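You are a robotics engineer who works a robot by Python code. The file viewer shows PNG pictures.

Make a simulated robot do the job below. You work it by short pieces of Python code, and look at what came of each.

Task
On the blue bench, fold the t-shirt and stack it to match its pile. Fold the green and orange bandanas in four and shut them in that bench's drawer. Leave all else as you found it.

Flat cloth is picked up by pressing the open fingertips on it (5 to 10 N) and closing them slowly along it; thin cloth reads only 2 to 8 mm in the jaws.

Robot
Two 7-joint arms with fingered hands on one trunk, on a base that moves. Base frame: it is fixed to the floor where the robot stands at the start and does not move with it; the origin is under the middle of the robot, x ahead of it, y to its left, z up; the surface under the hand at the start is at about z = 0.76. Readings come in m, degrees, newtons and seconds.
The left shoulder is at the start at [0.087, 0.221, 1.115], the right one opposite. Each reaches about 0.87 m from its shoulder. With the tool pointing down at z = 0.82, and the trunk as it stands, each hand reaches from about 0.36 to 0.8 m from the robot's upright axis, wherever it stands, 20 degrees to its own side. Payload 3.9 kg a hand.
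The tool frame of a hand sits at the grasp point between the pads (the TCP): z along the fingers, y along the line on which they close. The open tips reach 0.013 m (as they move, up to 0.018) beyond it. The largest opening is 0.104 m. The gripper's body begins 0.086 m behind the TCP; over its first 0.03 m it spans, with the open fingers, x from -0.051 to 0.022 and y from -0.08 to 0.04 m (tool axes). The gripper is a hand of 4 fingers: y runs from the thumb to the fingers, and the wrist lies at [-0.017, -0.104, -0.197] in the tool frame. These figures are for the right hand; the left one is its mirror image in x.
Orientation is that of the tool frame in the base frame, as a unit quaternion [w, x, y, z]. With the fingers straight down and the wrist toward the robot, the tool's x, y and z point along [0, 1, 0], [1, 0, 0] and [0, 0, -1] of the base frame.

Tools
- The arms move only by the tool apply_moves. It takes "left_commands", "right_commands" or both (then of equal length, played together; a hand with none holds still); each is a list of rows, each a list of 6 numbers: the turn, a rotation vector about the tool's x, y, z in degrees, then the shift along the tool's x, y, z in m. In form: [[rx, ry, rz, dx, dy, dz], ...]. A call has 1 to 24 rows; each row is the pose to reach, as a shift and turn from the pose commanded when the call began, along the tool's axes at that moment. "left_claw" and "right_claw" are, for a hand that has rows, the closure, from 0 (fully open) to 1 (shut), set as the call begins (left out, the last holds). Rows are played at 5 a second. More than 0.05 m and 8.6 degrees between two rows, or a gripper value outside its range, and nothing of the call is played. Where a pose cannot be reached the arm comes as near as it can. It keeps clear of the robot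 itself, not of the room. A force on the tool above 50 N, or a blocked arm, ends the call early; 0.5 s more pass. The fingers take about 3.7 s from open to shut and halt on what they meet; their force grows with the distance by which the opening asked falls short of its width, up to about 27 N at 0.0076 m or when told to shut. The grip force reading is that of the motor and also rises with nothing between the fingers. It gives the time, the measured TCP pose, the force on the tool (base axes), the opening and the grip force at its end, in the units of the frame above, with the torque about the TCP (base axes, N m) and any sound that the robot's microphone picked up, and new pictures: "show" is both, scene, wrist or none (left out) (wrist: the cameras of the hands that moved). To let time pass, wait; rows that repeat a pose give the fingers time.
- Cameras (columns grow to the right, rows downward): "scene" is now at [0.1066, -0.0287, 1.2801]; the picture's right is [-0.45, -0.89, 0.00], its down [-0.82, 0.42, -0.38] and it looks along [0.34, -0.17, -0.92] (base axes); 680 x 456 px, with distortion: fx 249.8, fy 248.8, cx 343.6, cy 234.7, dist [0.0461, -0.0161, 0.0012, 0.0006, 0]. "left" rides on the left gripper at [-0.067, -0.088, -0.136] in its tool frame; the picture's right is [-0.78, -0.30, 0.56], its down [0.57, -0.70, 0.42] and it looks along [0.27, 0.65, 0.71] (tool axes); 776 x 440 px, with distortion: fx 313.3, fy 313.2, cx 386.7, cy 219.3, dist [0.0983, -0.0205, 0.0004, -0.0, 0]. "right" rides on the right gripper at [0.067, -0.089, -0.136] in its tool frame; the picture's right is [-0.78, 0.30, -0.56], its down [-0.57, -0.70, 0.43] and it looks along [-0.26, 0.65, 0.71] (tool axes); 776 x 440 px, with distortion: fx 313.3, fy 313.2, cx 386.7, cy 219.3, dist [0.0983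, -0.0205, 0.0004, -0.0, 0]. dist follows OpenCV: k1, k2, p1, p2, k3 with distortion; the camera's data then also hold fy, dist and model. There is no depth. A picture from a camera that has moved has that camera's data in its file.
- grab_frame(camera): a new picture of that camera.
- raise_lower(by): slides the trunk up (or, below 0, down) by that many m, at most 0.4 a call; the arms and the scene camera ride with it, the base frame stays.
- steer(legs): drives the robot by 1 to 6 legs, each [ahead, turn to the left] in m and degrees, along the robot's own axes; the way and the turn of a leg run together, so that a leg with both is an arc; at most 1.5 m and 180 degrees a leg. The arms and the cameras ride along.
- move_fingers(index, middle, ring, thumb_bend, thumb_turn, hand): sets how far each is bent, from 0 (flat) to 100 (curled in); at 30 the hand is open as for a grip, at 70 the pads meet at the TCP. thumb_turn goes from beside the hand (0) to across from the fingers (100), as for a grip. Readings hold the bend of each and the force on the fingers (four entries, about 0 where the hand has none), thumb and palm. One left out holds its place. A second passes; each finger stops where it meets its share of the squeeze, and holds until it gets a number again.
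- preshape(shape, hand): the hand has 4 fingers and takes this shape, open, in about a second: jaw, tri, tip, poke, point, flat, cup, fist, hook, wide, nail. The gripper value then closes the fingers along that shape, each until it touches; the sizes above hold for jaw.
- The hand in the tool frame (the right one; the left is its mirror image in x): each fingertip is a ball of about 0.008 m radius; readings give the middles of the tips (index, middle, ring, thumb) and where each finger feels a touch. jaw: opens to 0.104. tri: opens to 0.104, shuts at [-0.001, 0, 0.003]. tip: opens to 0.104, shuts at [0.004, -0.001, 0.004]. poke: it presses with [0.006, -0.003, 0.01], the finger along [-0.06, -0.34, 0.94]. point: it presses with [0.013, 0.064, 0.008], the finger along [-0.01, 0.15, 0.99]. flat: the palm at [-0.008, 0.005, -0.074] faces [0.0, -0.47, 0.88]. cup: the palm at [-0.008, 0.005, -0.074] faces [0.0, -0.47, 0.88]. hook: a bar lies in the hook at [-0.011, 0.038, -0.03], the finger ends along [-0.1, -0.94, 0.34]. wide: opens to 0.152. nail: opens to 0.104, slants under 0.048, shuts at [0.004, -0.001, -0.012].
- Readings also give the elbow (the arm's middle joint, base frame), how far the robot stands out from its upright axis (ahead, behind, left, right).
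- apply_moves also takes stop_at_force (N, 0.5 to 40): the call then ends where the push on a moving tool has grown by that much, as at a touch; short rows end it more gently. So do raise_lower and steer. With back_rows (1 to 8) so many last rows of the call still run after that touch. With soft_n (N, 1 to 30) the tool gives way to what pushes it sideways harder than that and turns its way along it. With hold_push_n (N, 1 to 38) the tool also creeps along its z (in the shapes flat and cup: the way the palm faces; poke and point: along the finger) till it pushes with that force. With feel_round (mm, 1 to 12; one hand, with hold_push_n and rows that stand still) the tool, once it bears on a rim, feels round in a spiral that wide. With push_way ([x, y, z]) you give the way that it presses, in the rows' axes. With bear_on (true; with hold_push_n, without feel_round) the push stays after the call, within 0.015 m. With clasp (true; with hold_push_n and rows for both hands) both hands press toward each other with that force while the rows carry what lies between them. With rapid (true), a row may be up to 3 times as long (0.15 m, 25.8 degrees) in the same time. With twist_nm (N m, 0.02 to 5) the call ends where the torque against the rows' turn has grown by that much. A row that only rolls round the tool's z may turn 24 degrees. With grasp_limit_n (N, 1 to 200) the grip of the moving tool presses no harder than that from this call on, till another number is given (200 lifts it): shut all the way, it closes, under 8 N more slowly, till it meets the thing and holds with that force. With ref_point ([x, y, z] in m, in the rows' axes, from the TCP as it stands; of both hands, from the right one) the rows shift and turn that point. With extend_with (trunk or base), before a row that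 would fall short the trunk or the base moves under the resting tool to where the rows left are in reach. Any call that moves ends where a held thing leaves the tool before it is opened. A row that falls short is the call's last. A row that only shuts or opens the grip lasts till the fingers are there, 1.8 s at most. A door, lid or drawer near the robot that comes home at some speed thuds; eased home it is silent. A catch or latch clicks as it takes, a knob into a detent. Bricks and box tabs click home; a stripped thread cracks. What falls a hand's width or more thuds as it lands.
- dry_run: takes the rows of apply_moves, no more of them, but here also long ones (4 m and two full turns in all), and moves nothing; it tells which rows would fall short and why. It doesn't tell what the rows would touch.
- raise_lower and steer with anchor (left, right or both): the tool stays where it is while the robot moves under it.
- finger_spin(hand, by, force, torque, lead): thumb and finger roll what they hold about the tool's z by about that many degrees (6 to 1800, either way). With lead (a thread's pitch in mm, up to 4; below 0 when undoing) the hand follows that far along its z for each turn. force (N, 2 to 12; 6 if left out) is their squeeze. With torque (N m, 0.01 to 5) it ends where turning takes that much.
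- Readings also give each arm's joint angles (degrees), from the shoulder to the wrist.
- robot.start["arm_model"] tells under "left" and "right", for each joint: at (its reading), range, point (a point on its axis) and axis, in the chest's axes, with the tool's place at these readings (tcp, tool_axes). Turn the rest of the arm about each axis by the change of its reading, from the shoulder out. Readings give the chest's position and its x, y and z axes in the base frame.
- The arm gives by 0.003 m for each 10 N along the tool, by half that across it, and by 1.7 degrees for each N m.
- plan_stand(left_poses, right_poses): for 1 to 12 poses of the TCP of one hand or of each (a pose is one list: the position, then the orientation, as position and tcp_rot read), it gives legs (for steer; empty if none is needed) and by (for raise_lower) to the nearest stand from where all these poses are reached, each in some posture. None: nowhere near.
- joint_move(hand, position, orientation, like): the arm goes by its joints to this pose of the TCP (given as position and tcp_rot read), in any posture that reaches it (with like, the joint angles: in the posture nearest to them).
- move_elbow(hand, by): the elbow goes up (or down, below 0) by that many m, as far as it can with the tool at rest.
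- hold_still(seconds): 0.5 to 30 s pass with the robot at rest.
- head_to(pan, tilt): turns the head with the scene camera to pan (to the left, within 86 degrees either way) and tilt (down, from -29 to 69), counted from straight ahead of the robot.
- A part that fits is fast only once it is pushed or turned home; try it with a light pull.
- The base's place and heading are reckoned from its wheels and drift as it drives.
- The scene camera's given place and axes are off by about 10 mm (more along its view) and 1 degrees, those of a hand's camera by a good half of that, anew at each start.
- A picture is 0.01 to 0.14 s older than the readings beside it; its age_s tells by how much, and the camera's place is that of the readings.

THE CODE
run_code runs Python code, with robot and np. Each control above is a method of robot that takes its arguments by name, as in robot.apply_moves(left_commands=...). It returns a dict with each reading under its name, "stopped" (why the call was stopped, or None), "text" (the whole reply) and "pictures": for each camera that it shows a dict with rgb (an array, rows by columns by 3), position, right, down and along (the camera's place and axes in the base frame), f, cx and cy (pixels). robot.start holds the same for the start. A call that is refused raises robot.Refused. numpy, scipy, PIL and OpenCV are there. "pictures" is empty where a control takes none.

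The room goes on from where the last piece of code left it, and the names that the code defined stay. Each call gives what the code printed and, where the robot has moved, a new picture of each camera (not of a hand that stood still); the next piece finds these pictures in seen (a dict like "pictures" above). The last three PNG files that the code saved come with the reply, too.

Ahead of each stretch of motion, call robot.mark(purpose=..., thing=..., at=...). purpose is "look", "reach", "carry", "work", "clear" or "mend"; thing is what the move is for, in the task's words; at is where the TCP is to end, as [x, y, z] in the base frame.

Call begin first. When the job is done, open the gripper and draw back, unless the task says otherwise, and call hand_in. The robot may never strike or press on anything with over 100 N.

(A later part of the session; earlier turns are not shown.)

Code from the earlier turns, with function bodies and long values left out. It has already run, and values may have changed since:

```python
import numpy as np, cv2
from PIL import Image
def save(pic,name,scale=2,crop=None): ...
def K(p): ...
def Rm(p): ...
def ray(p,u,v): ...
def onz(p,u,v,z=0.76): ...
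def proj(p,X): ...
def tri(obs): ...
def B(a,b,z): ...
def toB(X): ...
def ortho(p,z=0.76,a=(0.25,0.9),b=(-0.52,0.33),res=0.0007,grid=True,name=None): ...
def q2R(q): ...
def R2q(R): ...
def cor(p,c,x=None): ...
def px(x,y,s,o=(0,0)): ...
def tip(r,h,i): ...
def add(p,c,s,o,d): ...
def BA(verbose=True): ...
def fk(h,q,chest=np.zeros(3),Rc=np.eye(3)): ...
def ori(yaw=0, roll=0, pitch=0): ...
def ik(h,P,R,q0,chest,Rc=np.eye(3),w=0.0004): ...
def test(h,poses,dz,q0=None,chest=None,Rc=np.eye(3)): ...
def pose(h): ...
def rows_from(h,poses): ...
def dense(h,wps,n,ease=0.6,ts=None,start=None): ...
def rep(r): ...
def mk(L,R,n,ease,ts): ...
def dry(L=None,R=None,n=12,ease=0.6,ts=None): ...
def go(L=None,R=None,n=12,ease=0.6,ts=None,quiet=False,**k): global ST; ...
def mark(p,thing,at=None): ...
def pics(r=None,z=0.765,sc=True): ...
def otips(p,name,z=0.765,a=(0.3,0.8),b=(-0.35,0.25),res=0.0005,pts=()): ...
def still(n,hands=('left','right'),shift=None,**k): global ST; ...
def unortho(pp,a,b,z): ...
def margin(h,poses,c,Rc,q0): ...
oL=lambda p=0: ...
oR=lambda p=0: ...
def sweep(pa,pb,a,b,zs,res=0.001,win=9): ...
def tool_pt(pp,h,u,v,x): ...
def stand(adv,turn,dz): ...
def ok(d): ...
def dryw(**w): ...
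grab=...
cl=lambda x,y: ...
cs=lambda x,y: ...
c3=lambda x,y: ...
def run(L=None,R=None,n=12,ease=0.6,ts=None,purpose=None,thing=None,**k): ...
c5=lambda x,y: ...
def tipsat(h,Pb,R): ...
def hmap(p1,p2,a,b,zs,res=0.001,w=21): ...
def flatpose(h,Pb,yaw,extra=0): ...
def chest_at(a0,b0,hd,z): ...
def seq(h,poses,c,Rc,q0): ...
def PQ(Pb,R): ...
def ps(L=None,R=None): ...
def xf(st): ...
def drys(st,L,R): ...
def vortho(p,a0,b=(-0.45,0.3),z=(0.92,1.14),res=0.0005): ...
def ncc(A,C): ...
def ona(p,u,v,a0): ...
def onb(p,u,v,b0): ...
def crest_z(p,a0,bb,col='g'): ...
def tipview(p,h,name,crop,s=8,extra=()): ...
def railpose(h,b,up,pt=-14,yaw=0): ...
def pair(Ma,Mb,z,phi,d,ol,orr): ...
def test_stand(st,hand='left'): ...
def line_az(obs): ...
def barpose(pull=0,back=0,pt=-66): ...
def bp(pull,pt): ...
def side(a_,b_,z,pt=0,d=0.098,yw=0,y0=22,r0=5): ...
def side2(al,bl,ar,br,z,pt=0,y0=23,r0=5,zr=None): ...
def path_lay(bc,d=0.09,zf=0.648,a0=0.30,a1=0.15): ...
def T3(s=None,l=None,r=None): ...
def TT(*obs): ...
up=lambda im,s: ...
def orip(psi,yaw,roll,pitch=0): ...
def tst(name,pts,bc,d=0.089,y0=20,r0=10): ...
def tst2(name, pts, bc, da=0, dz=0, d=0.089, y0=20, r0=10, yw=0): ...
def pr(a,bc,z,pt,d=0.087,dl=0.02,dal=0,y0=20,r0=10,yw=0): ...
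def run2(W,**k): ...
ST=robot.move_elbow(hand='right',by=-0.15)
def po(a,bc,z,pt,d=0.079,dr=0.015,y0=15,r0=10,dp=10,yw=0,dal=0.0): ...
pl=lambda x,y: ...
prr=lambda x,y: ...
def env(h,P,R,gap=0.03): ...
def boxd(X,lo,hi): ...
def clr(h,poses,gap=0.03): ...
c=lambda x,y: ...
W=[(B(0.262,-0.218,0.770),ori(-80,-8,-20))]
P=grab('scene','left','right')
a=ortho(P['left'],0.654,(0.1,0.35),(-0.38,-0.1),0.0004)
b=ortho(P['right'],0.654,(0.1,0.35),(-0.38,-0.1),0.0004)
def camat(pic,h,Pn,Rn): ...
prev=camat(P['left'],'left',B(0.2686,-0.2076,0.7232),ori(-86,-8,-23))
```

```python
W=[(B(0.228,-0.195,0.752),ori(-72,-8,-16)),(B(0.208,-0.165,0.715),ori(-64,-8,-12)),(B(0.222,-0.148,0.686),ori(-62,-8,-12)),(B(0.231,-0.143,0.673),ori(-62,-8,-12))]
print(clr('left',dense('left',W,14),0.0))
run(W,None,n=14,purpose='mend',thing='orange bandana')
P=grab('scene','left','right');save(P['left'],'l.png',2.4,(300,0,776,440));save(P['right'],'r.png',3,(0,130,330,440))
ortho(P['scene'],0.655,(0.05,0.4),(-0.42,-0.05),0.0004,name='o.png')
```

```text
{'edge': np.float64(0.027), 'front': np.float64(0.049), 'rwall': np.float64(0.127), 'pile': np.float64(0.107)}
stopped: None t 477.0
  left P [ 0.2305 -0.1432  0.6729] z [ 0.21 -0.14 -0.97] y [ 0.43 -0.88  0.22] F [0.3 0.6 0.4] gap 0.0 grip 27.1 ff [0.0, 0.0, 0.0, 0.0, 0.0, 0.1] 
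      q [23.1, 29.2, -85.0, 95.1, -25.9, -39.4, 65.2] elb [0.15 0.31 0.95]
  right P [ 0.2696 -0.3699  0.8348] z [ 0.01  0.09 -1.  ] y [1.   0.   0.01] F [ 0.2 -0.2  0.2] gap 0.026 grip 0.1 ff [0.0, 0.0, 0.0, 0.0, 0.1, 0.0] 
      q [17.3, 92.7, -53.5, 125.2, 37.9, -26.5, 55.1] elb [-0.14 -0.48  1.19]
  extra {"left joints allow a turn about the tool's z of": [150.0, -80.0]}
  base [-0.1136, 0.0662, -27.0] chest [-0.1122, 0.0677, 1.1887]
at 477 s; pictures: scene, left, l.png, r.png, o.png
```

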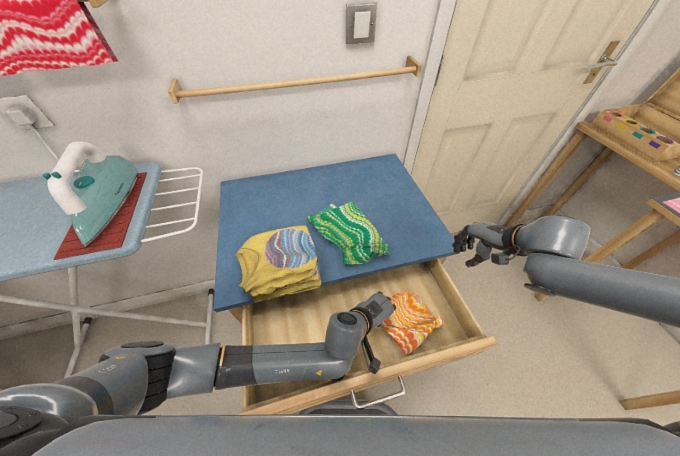

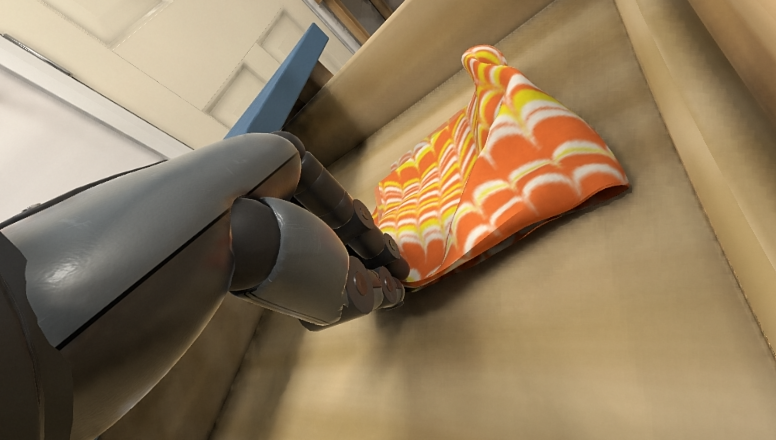

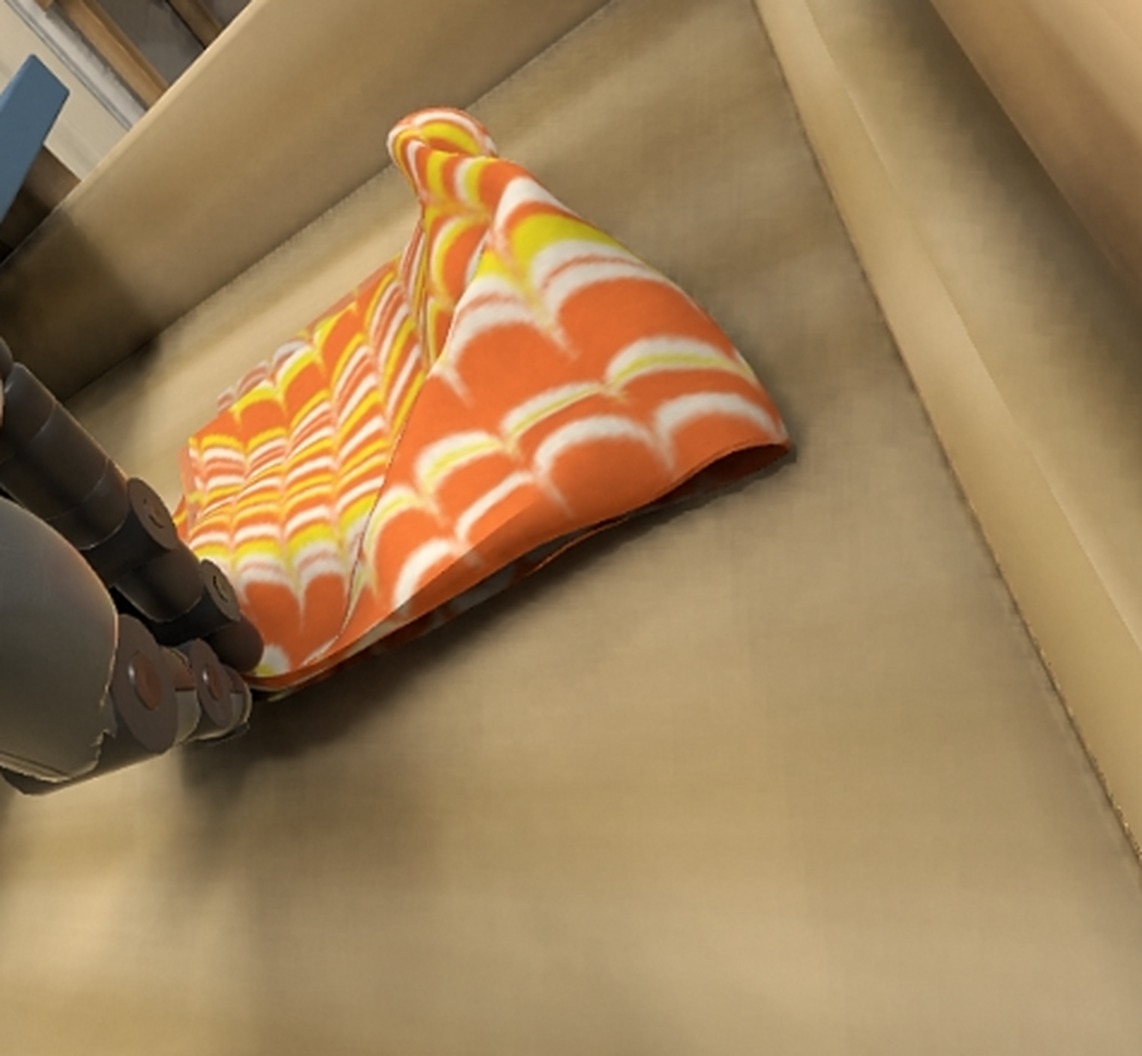

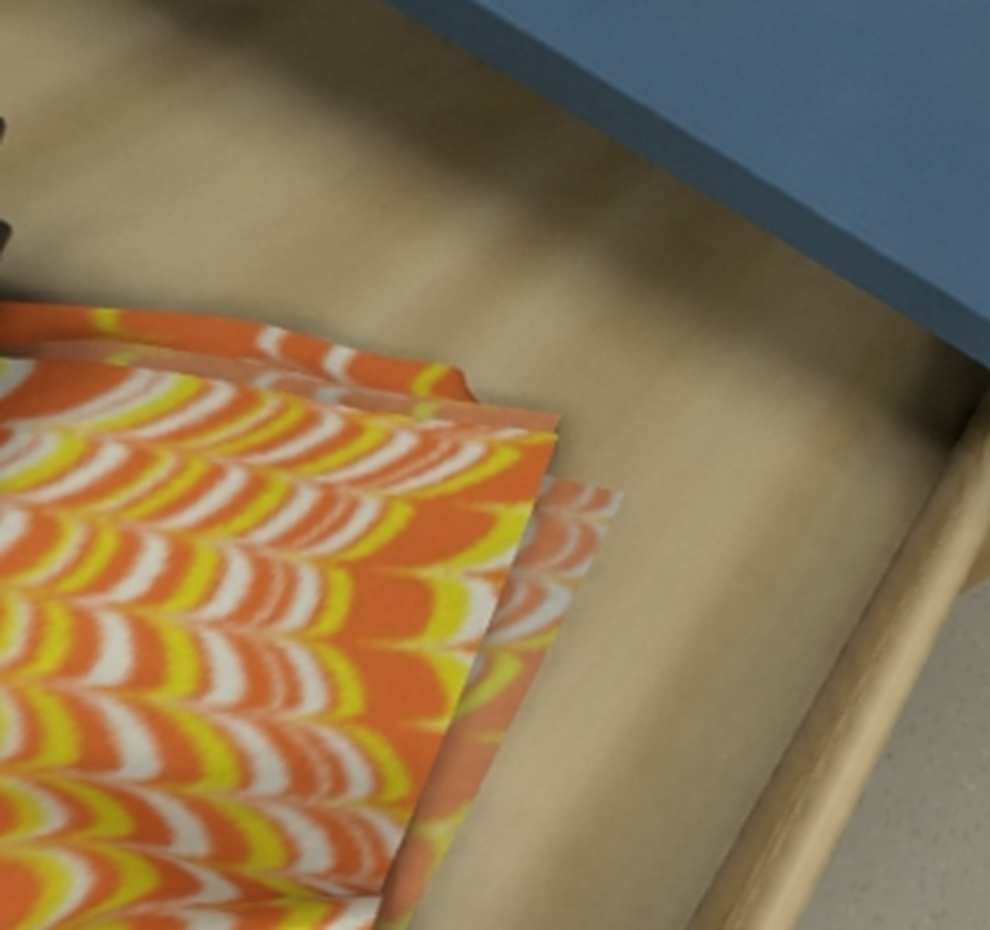

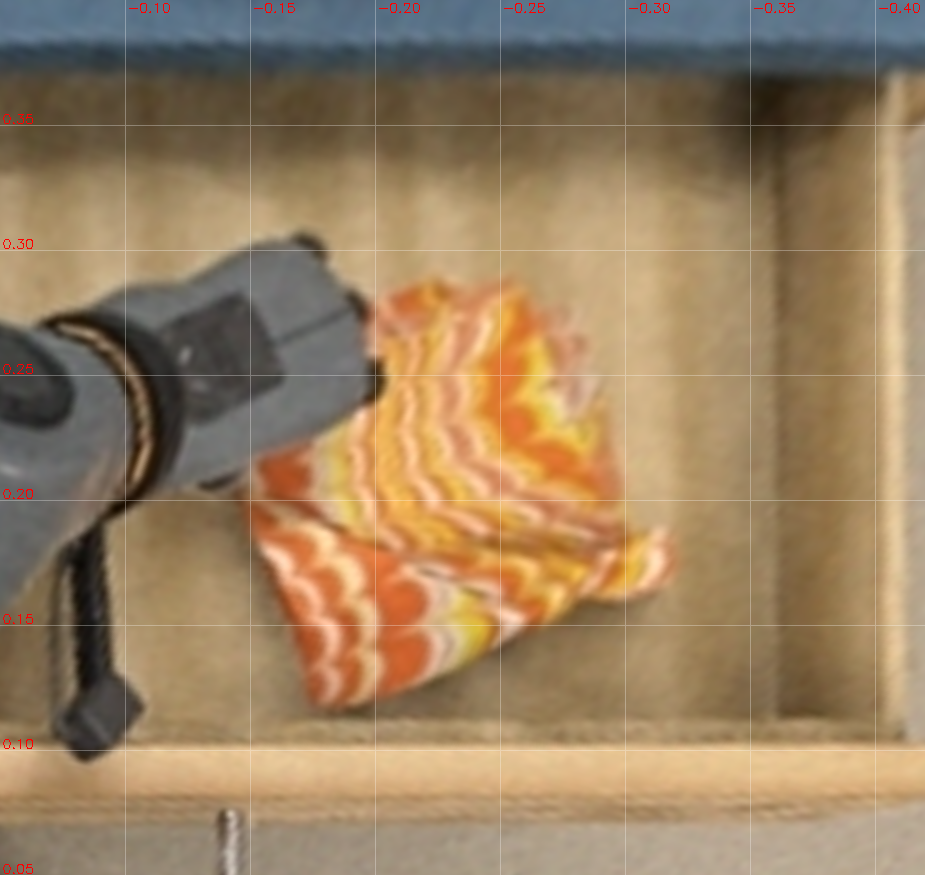

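```python
mark('clear','orange bandana',B(0.27,-0.05,0.84))
still(4,hands=('left',),shift={'left':B(0,0.002,0.001)},left_claw=0.8)
W=[(B(0.233,-0.135,0.715),ori(-60,-8,-12)),(B(0.25,-0.10,0.795),ori(-45,-5,-8)),(B(0.285,-0.06,0.86),ori(-25,0,0))]
print(clr('left',dense('left',W,12),0.03))
run(W,None,n=12,purpose='clear',thing='orange bandana')
P=grab('scene','left','right');PO2=P
a=ortho(P['left'],0.656,(0.1,0.35),(-0.36,-0.08),0.0004);b=ortho(P['right'],0.656,(0.1,0.35),(-0.36,-0.08),0.0004)
Image.fromarray(np.hstack([a,b])).save('o.png')
ortho(P['scene'],0.656,(0.05,0.4),(-0.42,-0.05),0.0004,name='s.png');save(P['left'],'l.png',1.6)
```

```text
stopped: None t 478.6
  left P [ 0.2304 -0.1417  0.6736] z [ 0.21 -0.14 -0.97] y [ 0.43 -0.88  0.22] F [0.4 0.7 0.1] gap 0.0207 grip 0.1 ff [0.0, 0.0, 0.1, 0.0, 0.0, 0.0] 
      q [23.0, 29.5, -84.9, 95.4, -26.0, -39.4, 65.1] elb [0.15 0.31 0.95]
  right P [ 0.2696 -0.3698  0.8348] z [ 0.01  0.09 -1.  ] y [1.   0.   0.01] F [ 0.1 -0.1  0.2] gap 0.026 grip 0.0 ff [0.0, 0.0, 0.1, 0.0, 0.0, 0.1] 
      q [17.3, 92.6, -53.5, 125.2, 37.9, -26.5, 55.1] elb [-0.14 -0.48  1.19]
  extra {"left joints allow a turn about the tool's z of": [150.0, -80.0]}
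  base [-0.1136, 0.0662, -27.0] chest [-0.1122, 0.0678, 1.1887]
{'edge': np.float64(0.029), 'front': np.float64(0.056), 'rwall': np.float64(0.164), 'pile': np.float64(0.033)}
stopped: None t 481.4
  left P [ 0.2846 -0.0592  0.8603] z [-0. -0. -1.] y [ 0.91 -0.42  0.  ] F [ 0.1  0.2 -0.5] gap 0.0207 grip 0.1 ff [0.0, 0.0, 0.1, 0.0, 0.1, 0.0] 
      q [24.4, 35.3, -64.4, 130.3, 2.7, -89.9, 68.2] elb [0.17 0.34 0.97]
  right P [ 0.2696 -0.3699  0.8347] z [ 0.01  0.09 -1.  ] y [1.   0.   0.01] F [ 0.  -0.1  0.1] gap 0.026 grip 0.0 ff [0.0, 0.0, 0.1, 0.1, 0.1, 0.1] 
      q [17.3, 92.6, -53.5, 125.1, 37.9, -26.5, 55.1] elb [-0.14 -0.48  1.19]
  extra {"left joints allow a turn about the tool's z of": [260.0, -50.0]}
  base [-0.1136, 0.0662, -27.0] chest [-0.1121, 0.0678, 1.1889]
at 481 s; pictures: scene, left, o.png, s.png, l.png
```

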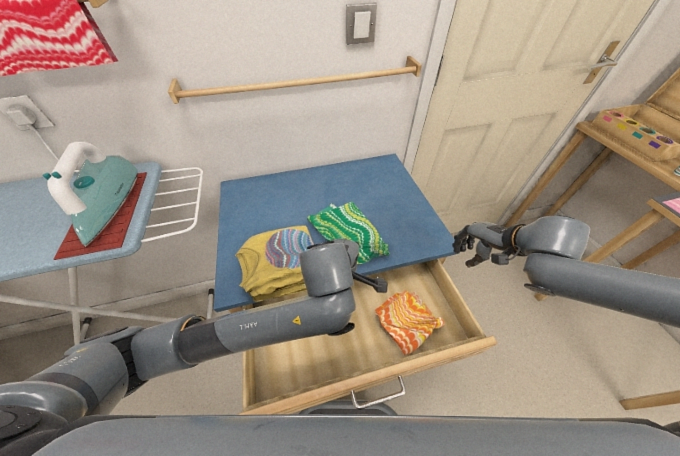

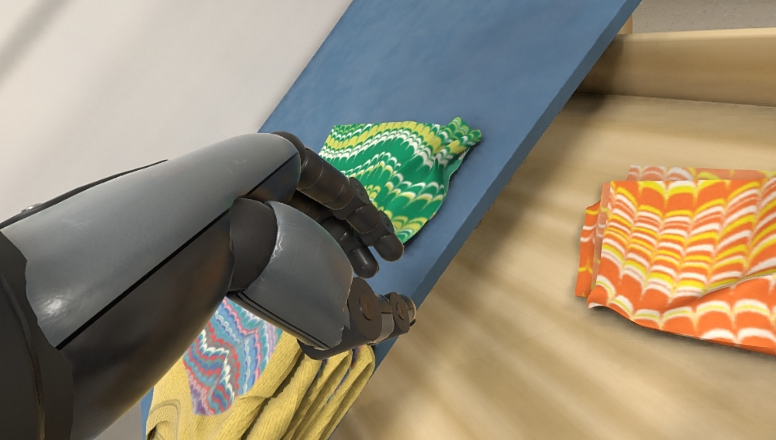

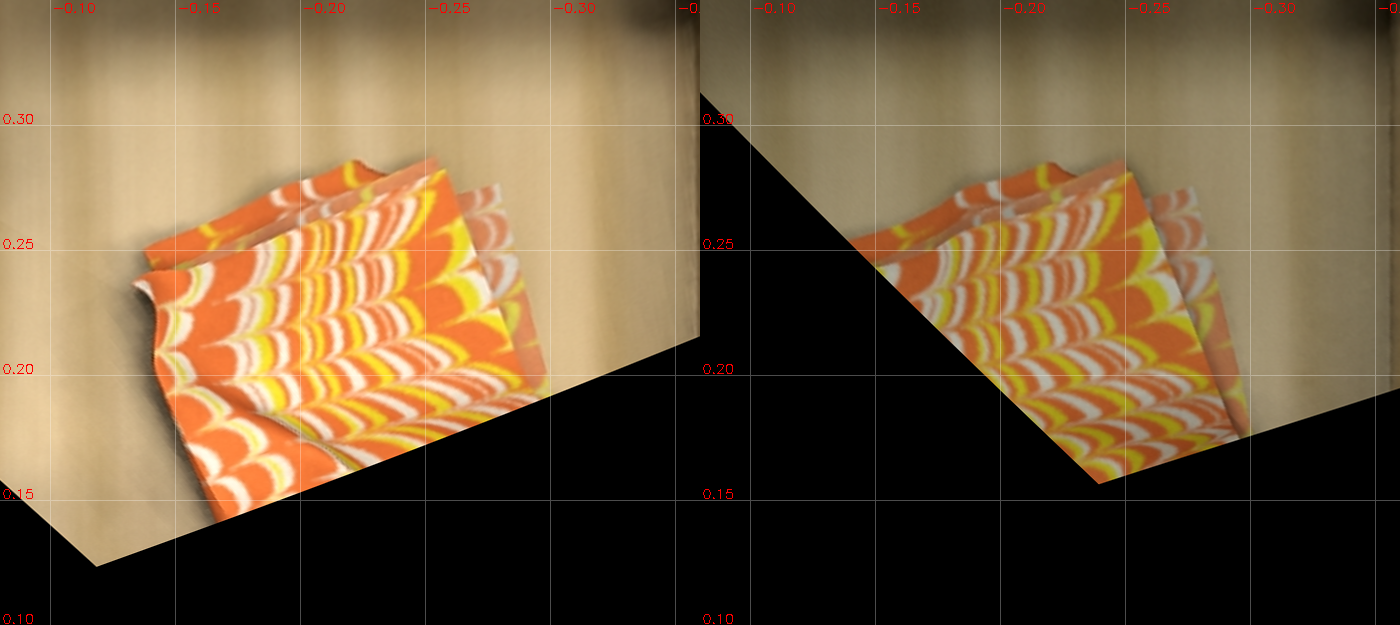

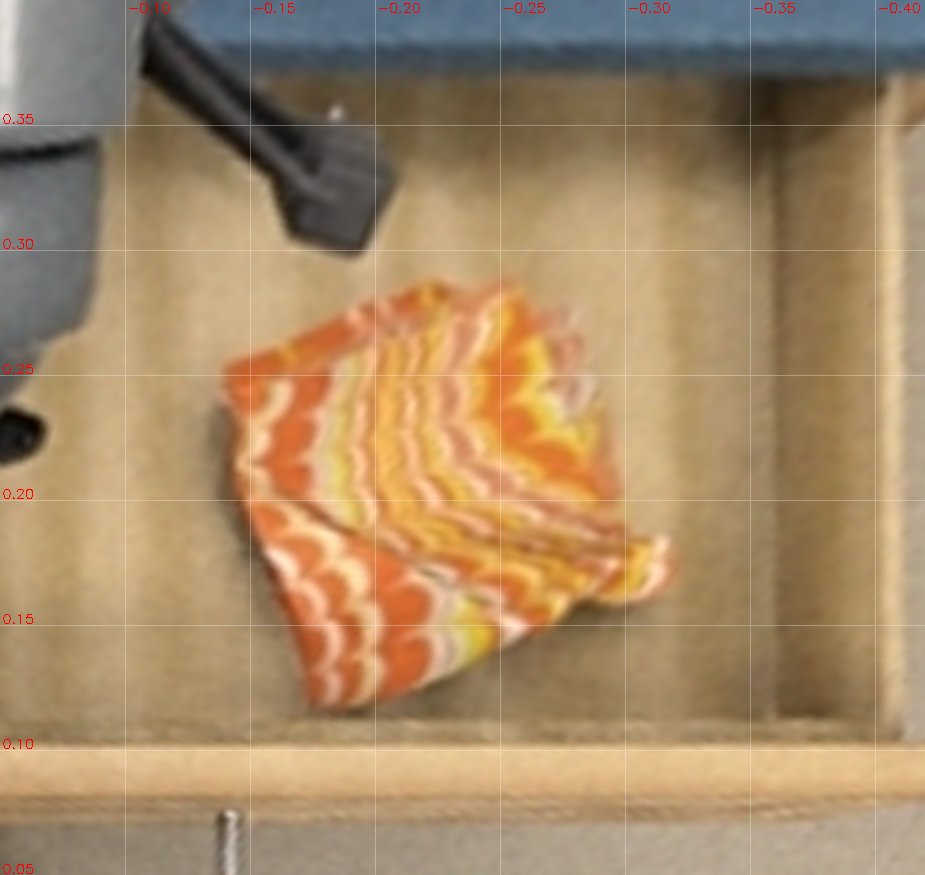

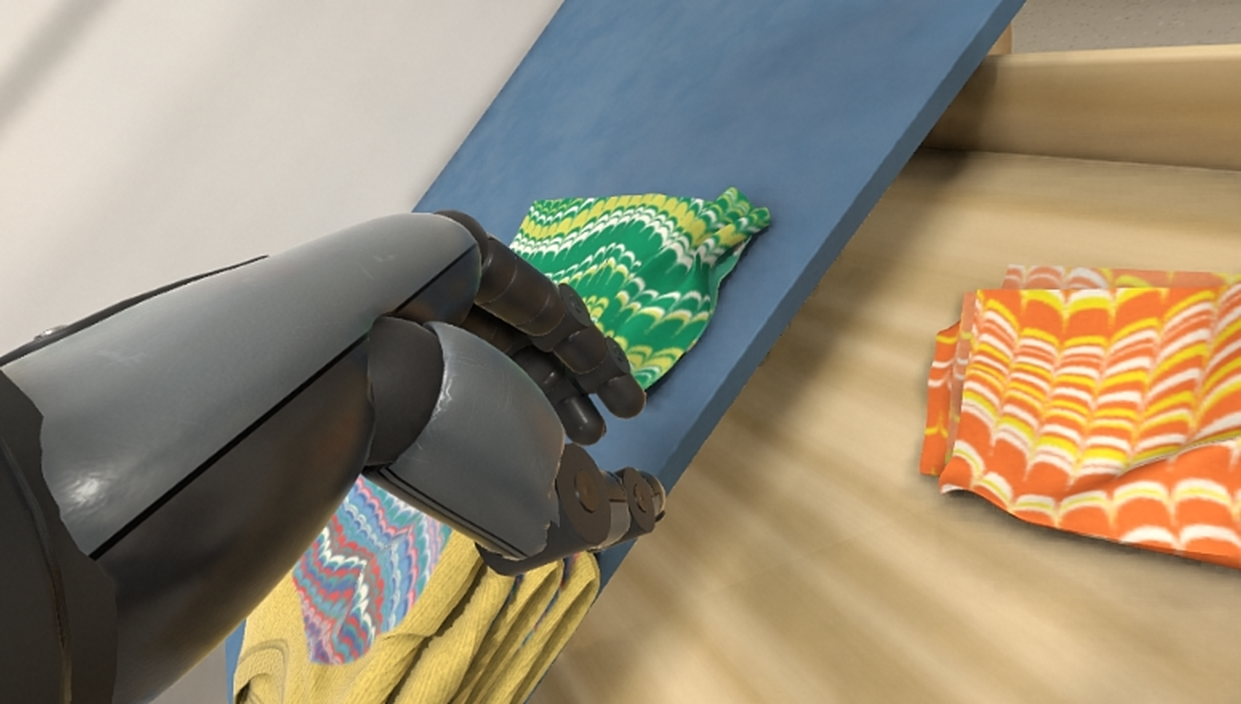

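```python
save(P['left'],'l.png',6,(310,100,500,260));save(P['right'],'r.png',4,(20,0,320,130))
ortho(P['scene'],0.765,(0.3,0.7),(-0.33,0.07),0.0004,name='g.png')
```

```text
at 481 s; pictures: l.png, r.png, g.png
```

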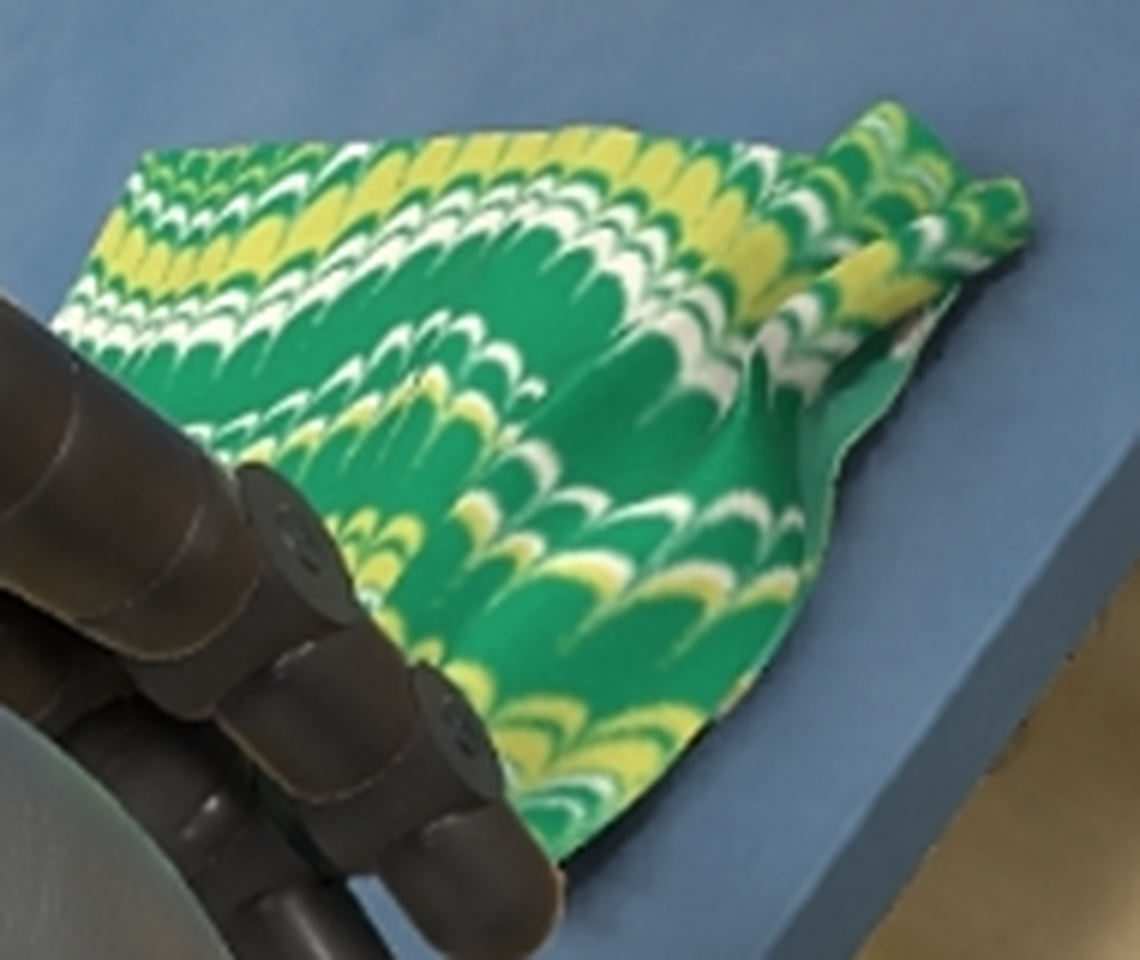

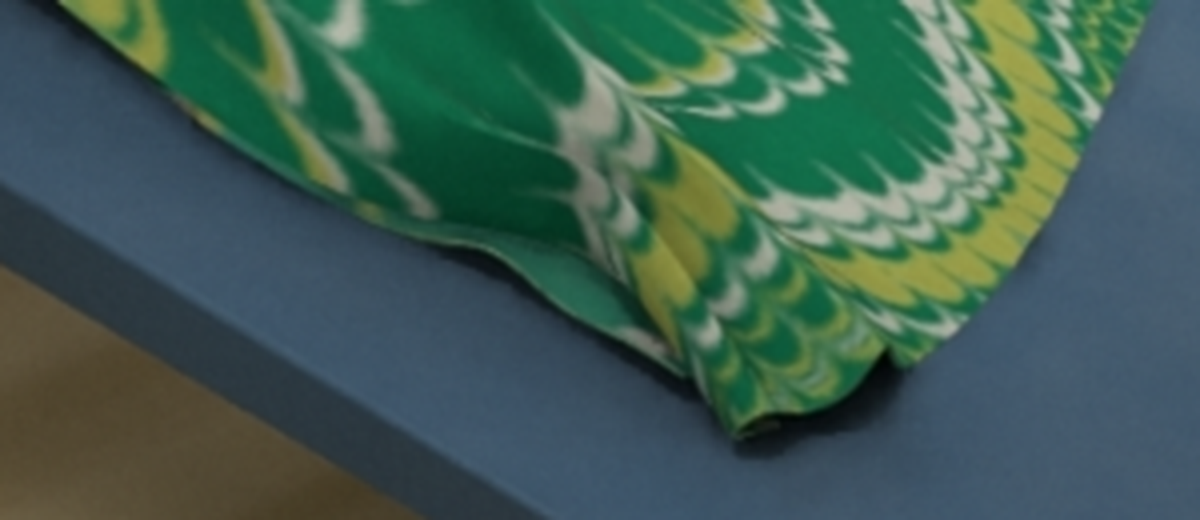

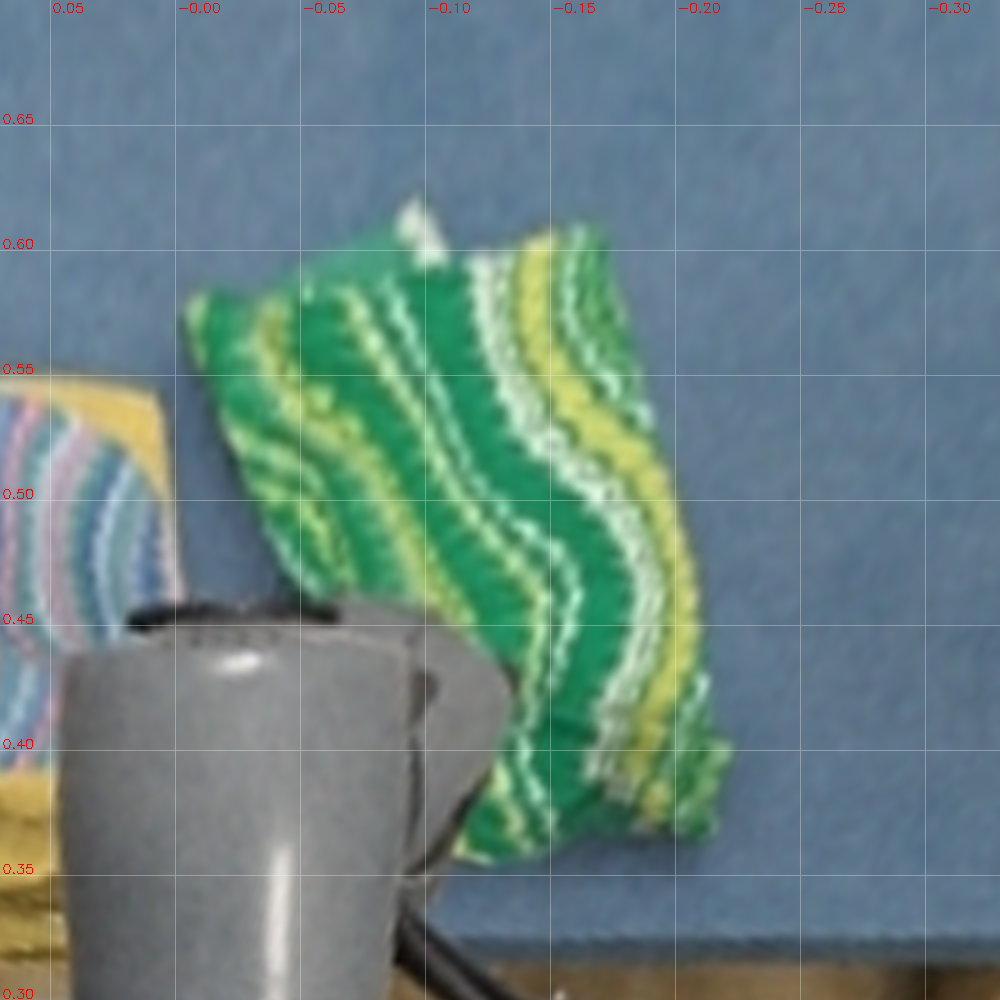

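```python
W=[(B(0.238,-0.295,0.775),ori(12,3,0)),(B(0.212,-0.246,0.715),ori(19,2,0)),(B(0.211,-0.243,0.69),ori(19,2,0))]
W2=[(B(0.211,-0.243,0.668),ori(19,2,0)),(B(0.207,-0.293,0.668),ori(0,0,0))]
D=dense('right',W+W2,24);print(clr('right',D,0.075));print(dryw(right=D))
run(None,W,n=14,purpose='reach',thing='orange bandana',right_claw=0.3)
P=grab('scene','left','right')
otips(P['left'],'o.png',0.665,(0.1,0.35),(-0.36,-0.08),0.0004);save(P['right'],'r.png',1.6)
```

```text
{'edge': np.float64(0.019), 'front': np.float64(0.033), 'rwall': np.float64(0.016), 'pile': np.float64(0.2)}
every row is in reach
True
stopped: None t 484.5
  left P [ 0.2846 -0.0596  0.8602] z [ 0. -0. -1.] y [ 0.91 -0.42  0.  ] F [-0.1  0.3 -0.3] gap 0.0207 grip 0.1 ff [0.0, 0.0, 0.0, 0.0, 0.1, 0.0] 
      q [24.4, 35.3, -64.5, 130.3, 2.6, -89.9, 68.2] elb [0.17 0.34 0.97]
  right P [ 0.2106 -0.2426  0.69  ] z [ 0.    0.04 -1.  ] y [0.95 0.32 0.01] F [ 0.  -0.1  0.2] gap 0.0753 grip 0.0 ff [0.0, 0.1, 0.1, 0.1, 0.0, 0.1] 
      q [4.4, 67.2, -60.7, 116.3, 7.2, -26.0, 47.2] elb [-0.15 -0.44  1.06]
  extra {"right joints allow a turn about the tool's z of": [150.0, -310.0]}
  base [-0.1136, 0.0662, -27.0] chest [-0.1121, 0.0678, 1.1889]
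at 485 s; pictures: scene, right, o.png, r.png
```

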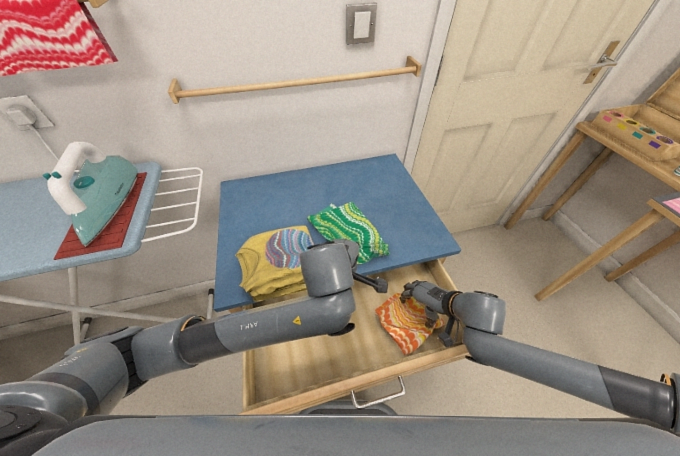

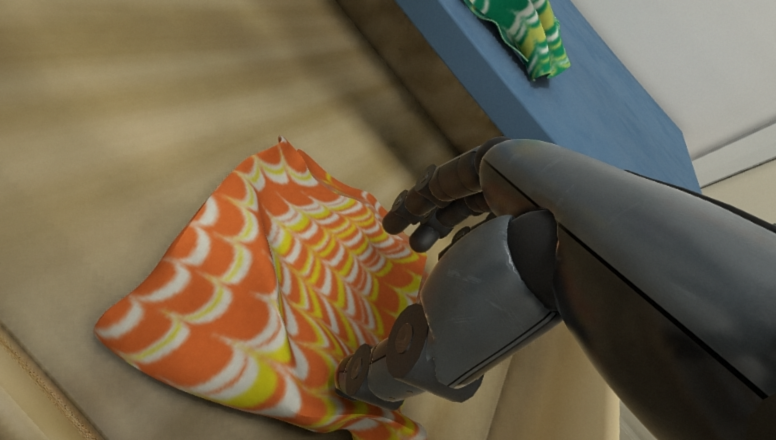

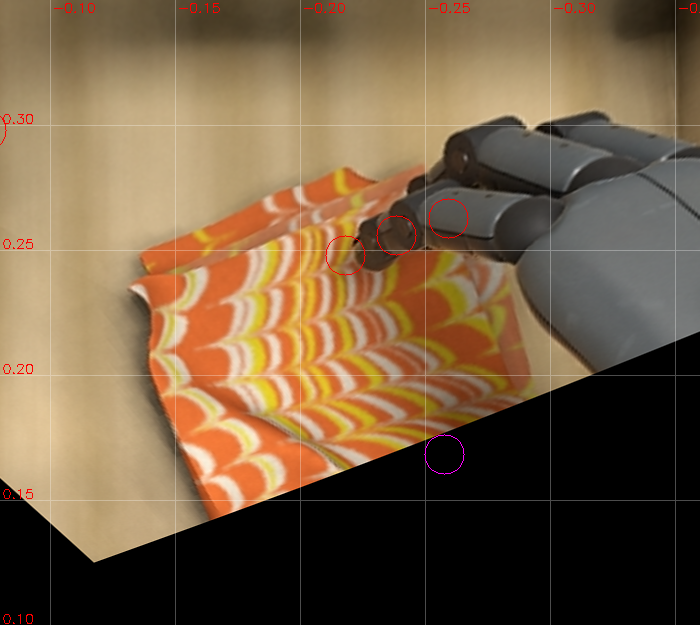

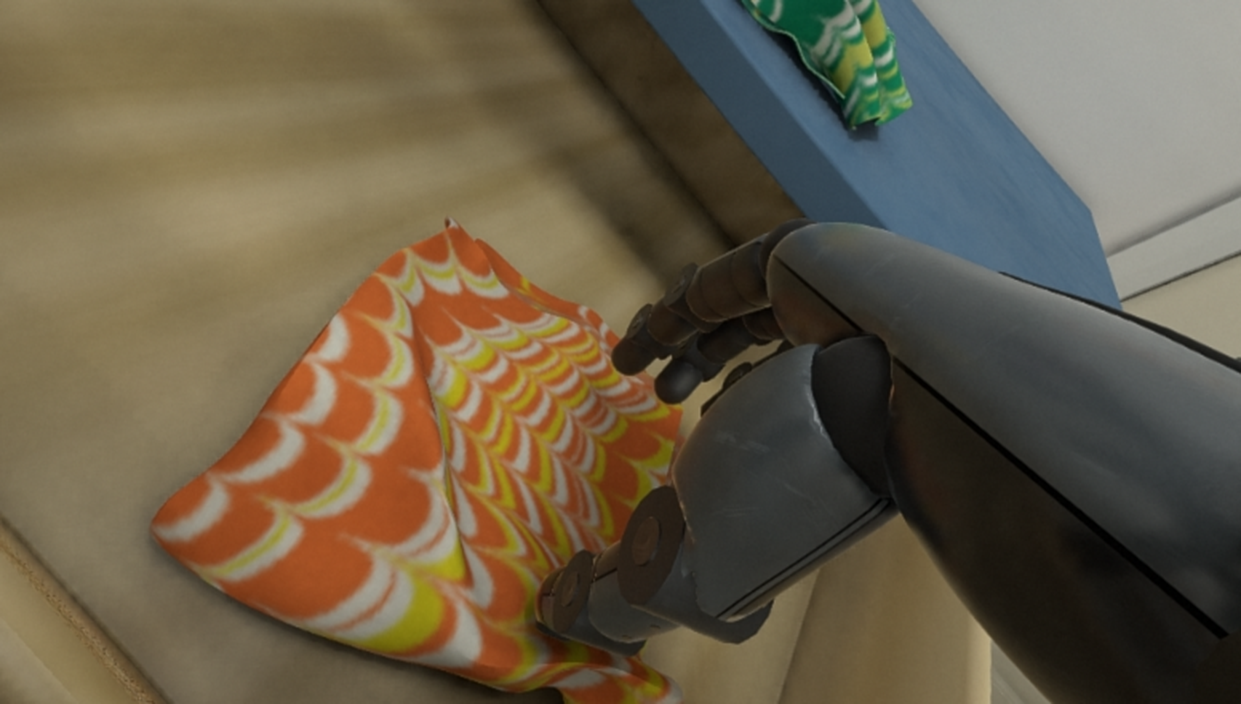

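```python
run(None,[(B(0.211,-0.243,0.658),ori(19,2,0))],n=6,ease=0,purpose='work',thing='orange bandana',stop_at_force=3)
z=toB(pose('right')[0])[2]
run(None,[(B(0.211,-0.243,z),ori(19,2,0)),(B(0.209,-0.291,z),ori(0,1,0))],n=14,ts=[0.2,1],purpose='work',thing='orange bandana',hold_push_n=4)
P=grab('scene','left','right')
otips(P['left'],'o.png',0.658,(0.1,0.35),(-0.38,-0.1),0.0004);save(P['right'],'r.png',1.6)
```

```text
stopped: stopped in row 6 (right hand): the force on the tool changed by as much as was asked; the commanded pose now lies on the row's line, as far along as the tool got t 486.5
  left P [ 0.2845 -0.0594  0.8602] z [ 0. -0. -1.] y [ 0.91 -0.42  0.  ] F [-0.1  0.2 -0.2] gap 0.0207 grip 0.0 ff [0.1, 0.1, 0.1, 0.1, 0.0, 0.1] 
      q [24.4, 35.3, -64.5, 130.3, 2.6, -89.9, 68.2] elb [0.17 0.34 0.97]
  right P [ 0.2112 -0.2428  0.663 ] z [ 0.    0.03 -1.  ] y [0.94 0.33 0.01] F [-0.2 -0.2  0.6] gap 0.0526 grip 8.6 ff [0.0, 0.1, 0.0, 0.0, 0.1, 0.0] 
      q [4.0, 63.2, -61.2, 110.8, 5.8, -24.0, 45.8] elb [-0.15 -0.44  1.04]
  extra {"right joints allow a turn about the tool's z of": [140.0, -310.0], 'stopped in row 6 (right hand)': "the force on the tool changed by as much as was asked; the commanded pose now lies on the row's line, as far along as the tool got"}
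  base [-0.1136, 0.0662, -27.0] chest [-0.1123, 0.068, 1.1889]
stopped: None t 489.8
  left P [ 0.2843 -0.0593  0.8604] z [ 0. -0. -1.] y [ 0.91 -0.42  0.  ] F [-0.   0.2 -0.3] gap 0.0207 grip 0.0 ff [0.0, 0.1, 0.0, 0.1, 0.0, 0.0] 
      q [24.4, 35.3, -64.5, 130.3, 2.6, -89.9, 68.2] elb [0.17 0.34 0.97]
  right P [ 0.2098 -0.2901  0.6619] z [ 0.    0.02 -1.  ] y [1. 0. 0.] F [-0.1  0.8  5.1] gap 0.0353 grip 0.1 ff [0.0, 0.0, 0.0, 0.0, 0.1, 0.0] 
      q [-7.1, 58.2, -48.4, 109.6, -2.1, -32.0, 57.6] elb [-0.19 -0.41  1.02]
  extra {"right joints allow a turn about the tool's z of": [150.0, -330.0]}
  base [-0.1136, 0.0662, -27.0] chest [-0.1121, 0.0682, 1.189]
at 490 s; pictures: scene, right, o.png, r.png
```

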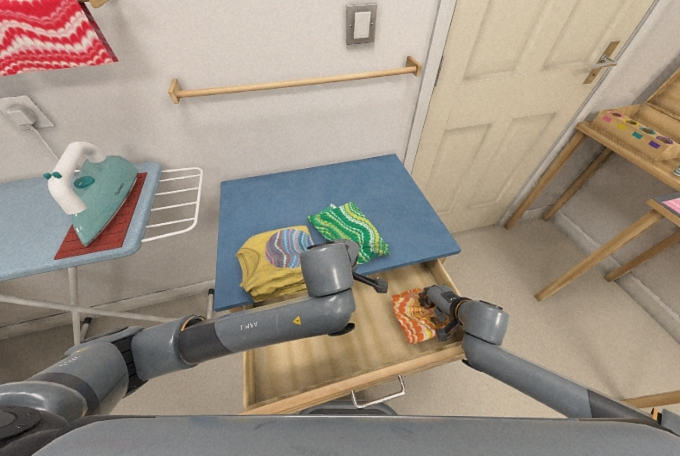

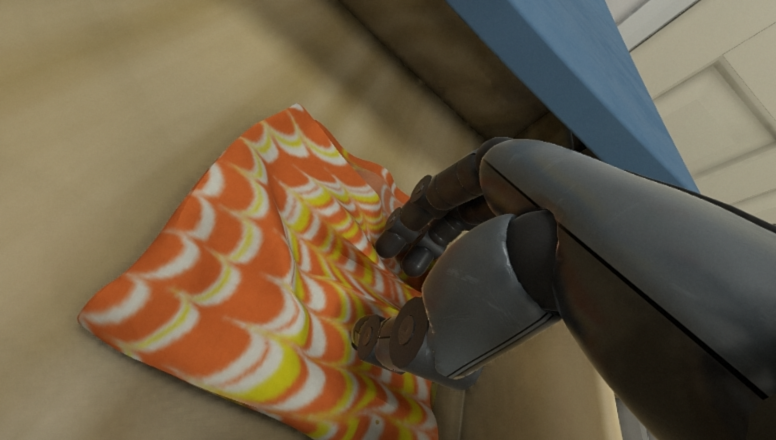

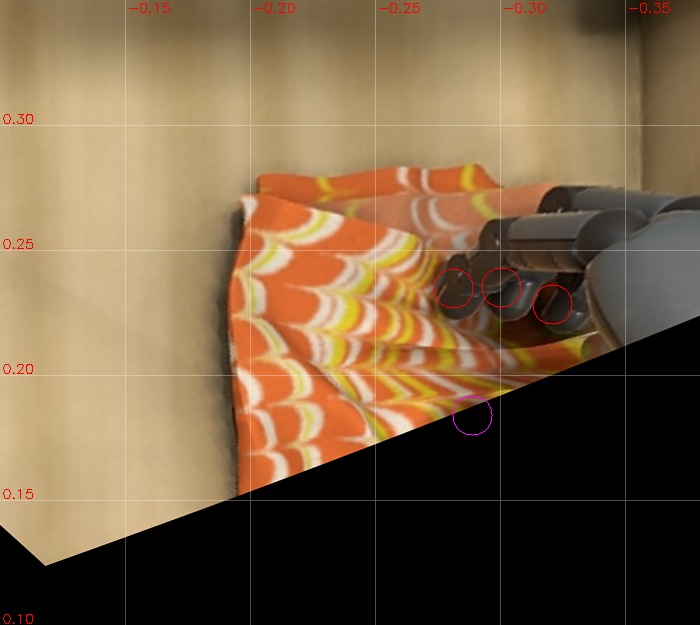

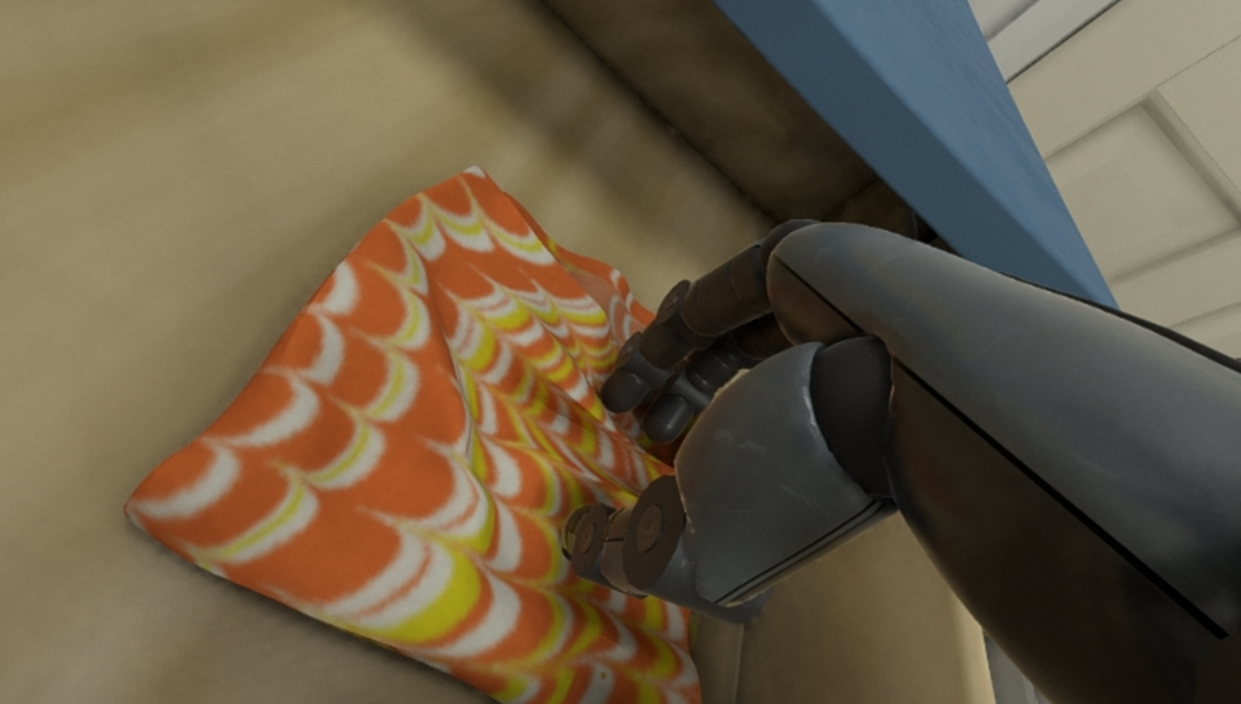

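```python
mark('mend','orange bandana',pose('right')[0])
still(6,hands=('right',),hold_push_n=3,right_claw=0.38)
P=grab('scene','left','right')
otips(P['left'],'o.png',0.658,(0.1,0.35),(-0.38,-0.1),0.0004);save(P['right'],'r.png',1.6)
```

```text
stopped: None t 492.2
  left P [ 0.2843 -0.0593  0.8604] z [ 0. -0. -1.] y [ 0.91 -0.42  0.  ] F [-0.   0.2 -0.3] gap 0.0207 grip 0.1 ff [0.0, 0.0, 0.0, 0.0, 0.0, 0.1] 
      q [24.4, 35.3, -64.5, 130.3, 2.6, -89.9, 68.2] elb [0.17 0.34 0.97]
  right P [ 0.21   -0.2908  0.6623] z [ 0.    0.02 -1.  ] y [ 1. -0.  0.] F [0.2 0.1 3.1] gap 0.0428 grip 1.4 ff [0.1, 0.0, 0.0, 0.0, 0.1, 0.1] 
      q [-7.1, 58.3, -48.4, 109.7, -2.1, -32.2, 57.6] elb [-0.19 -0.41  1.02]
  extra {'left_mean force': [0.0, 0.17, -0.18], 'right_mean force': [-0.15, 0.05, 3.04], "right joints allow a turn about the tool's z of": [150.0, -330.0]}
  base [-0.1136, 0.0662, -27.0] chest [-0.1121, 0.0682, 1.189]
at 492 s; pictures: scene, right, o.png, r.png
```

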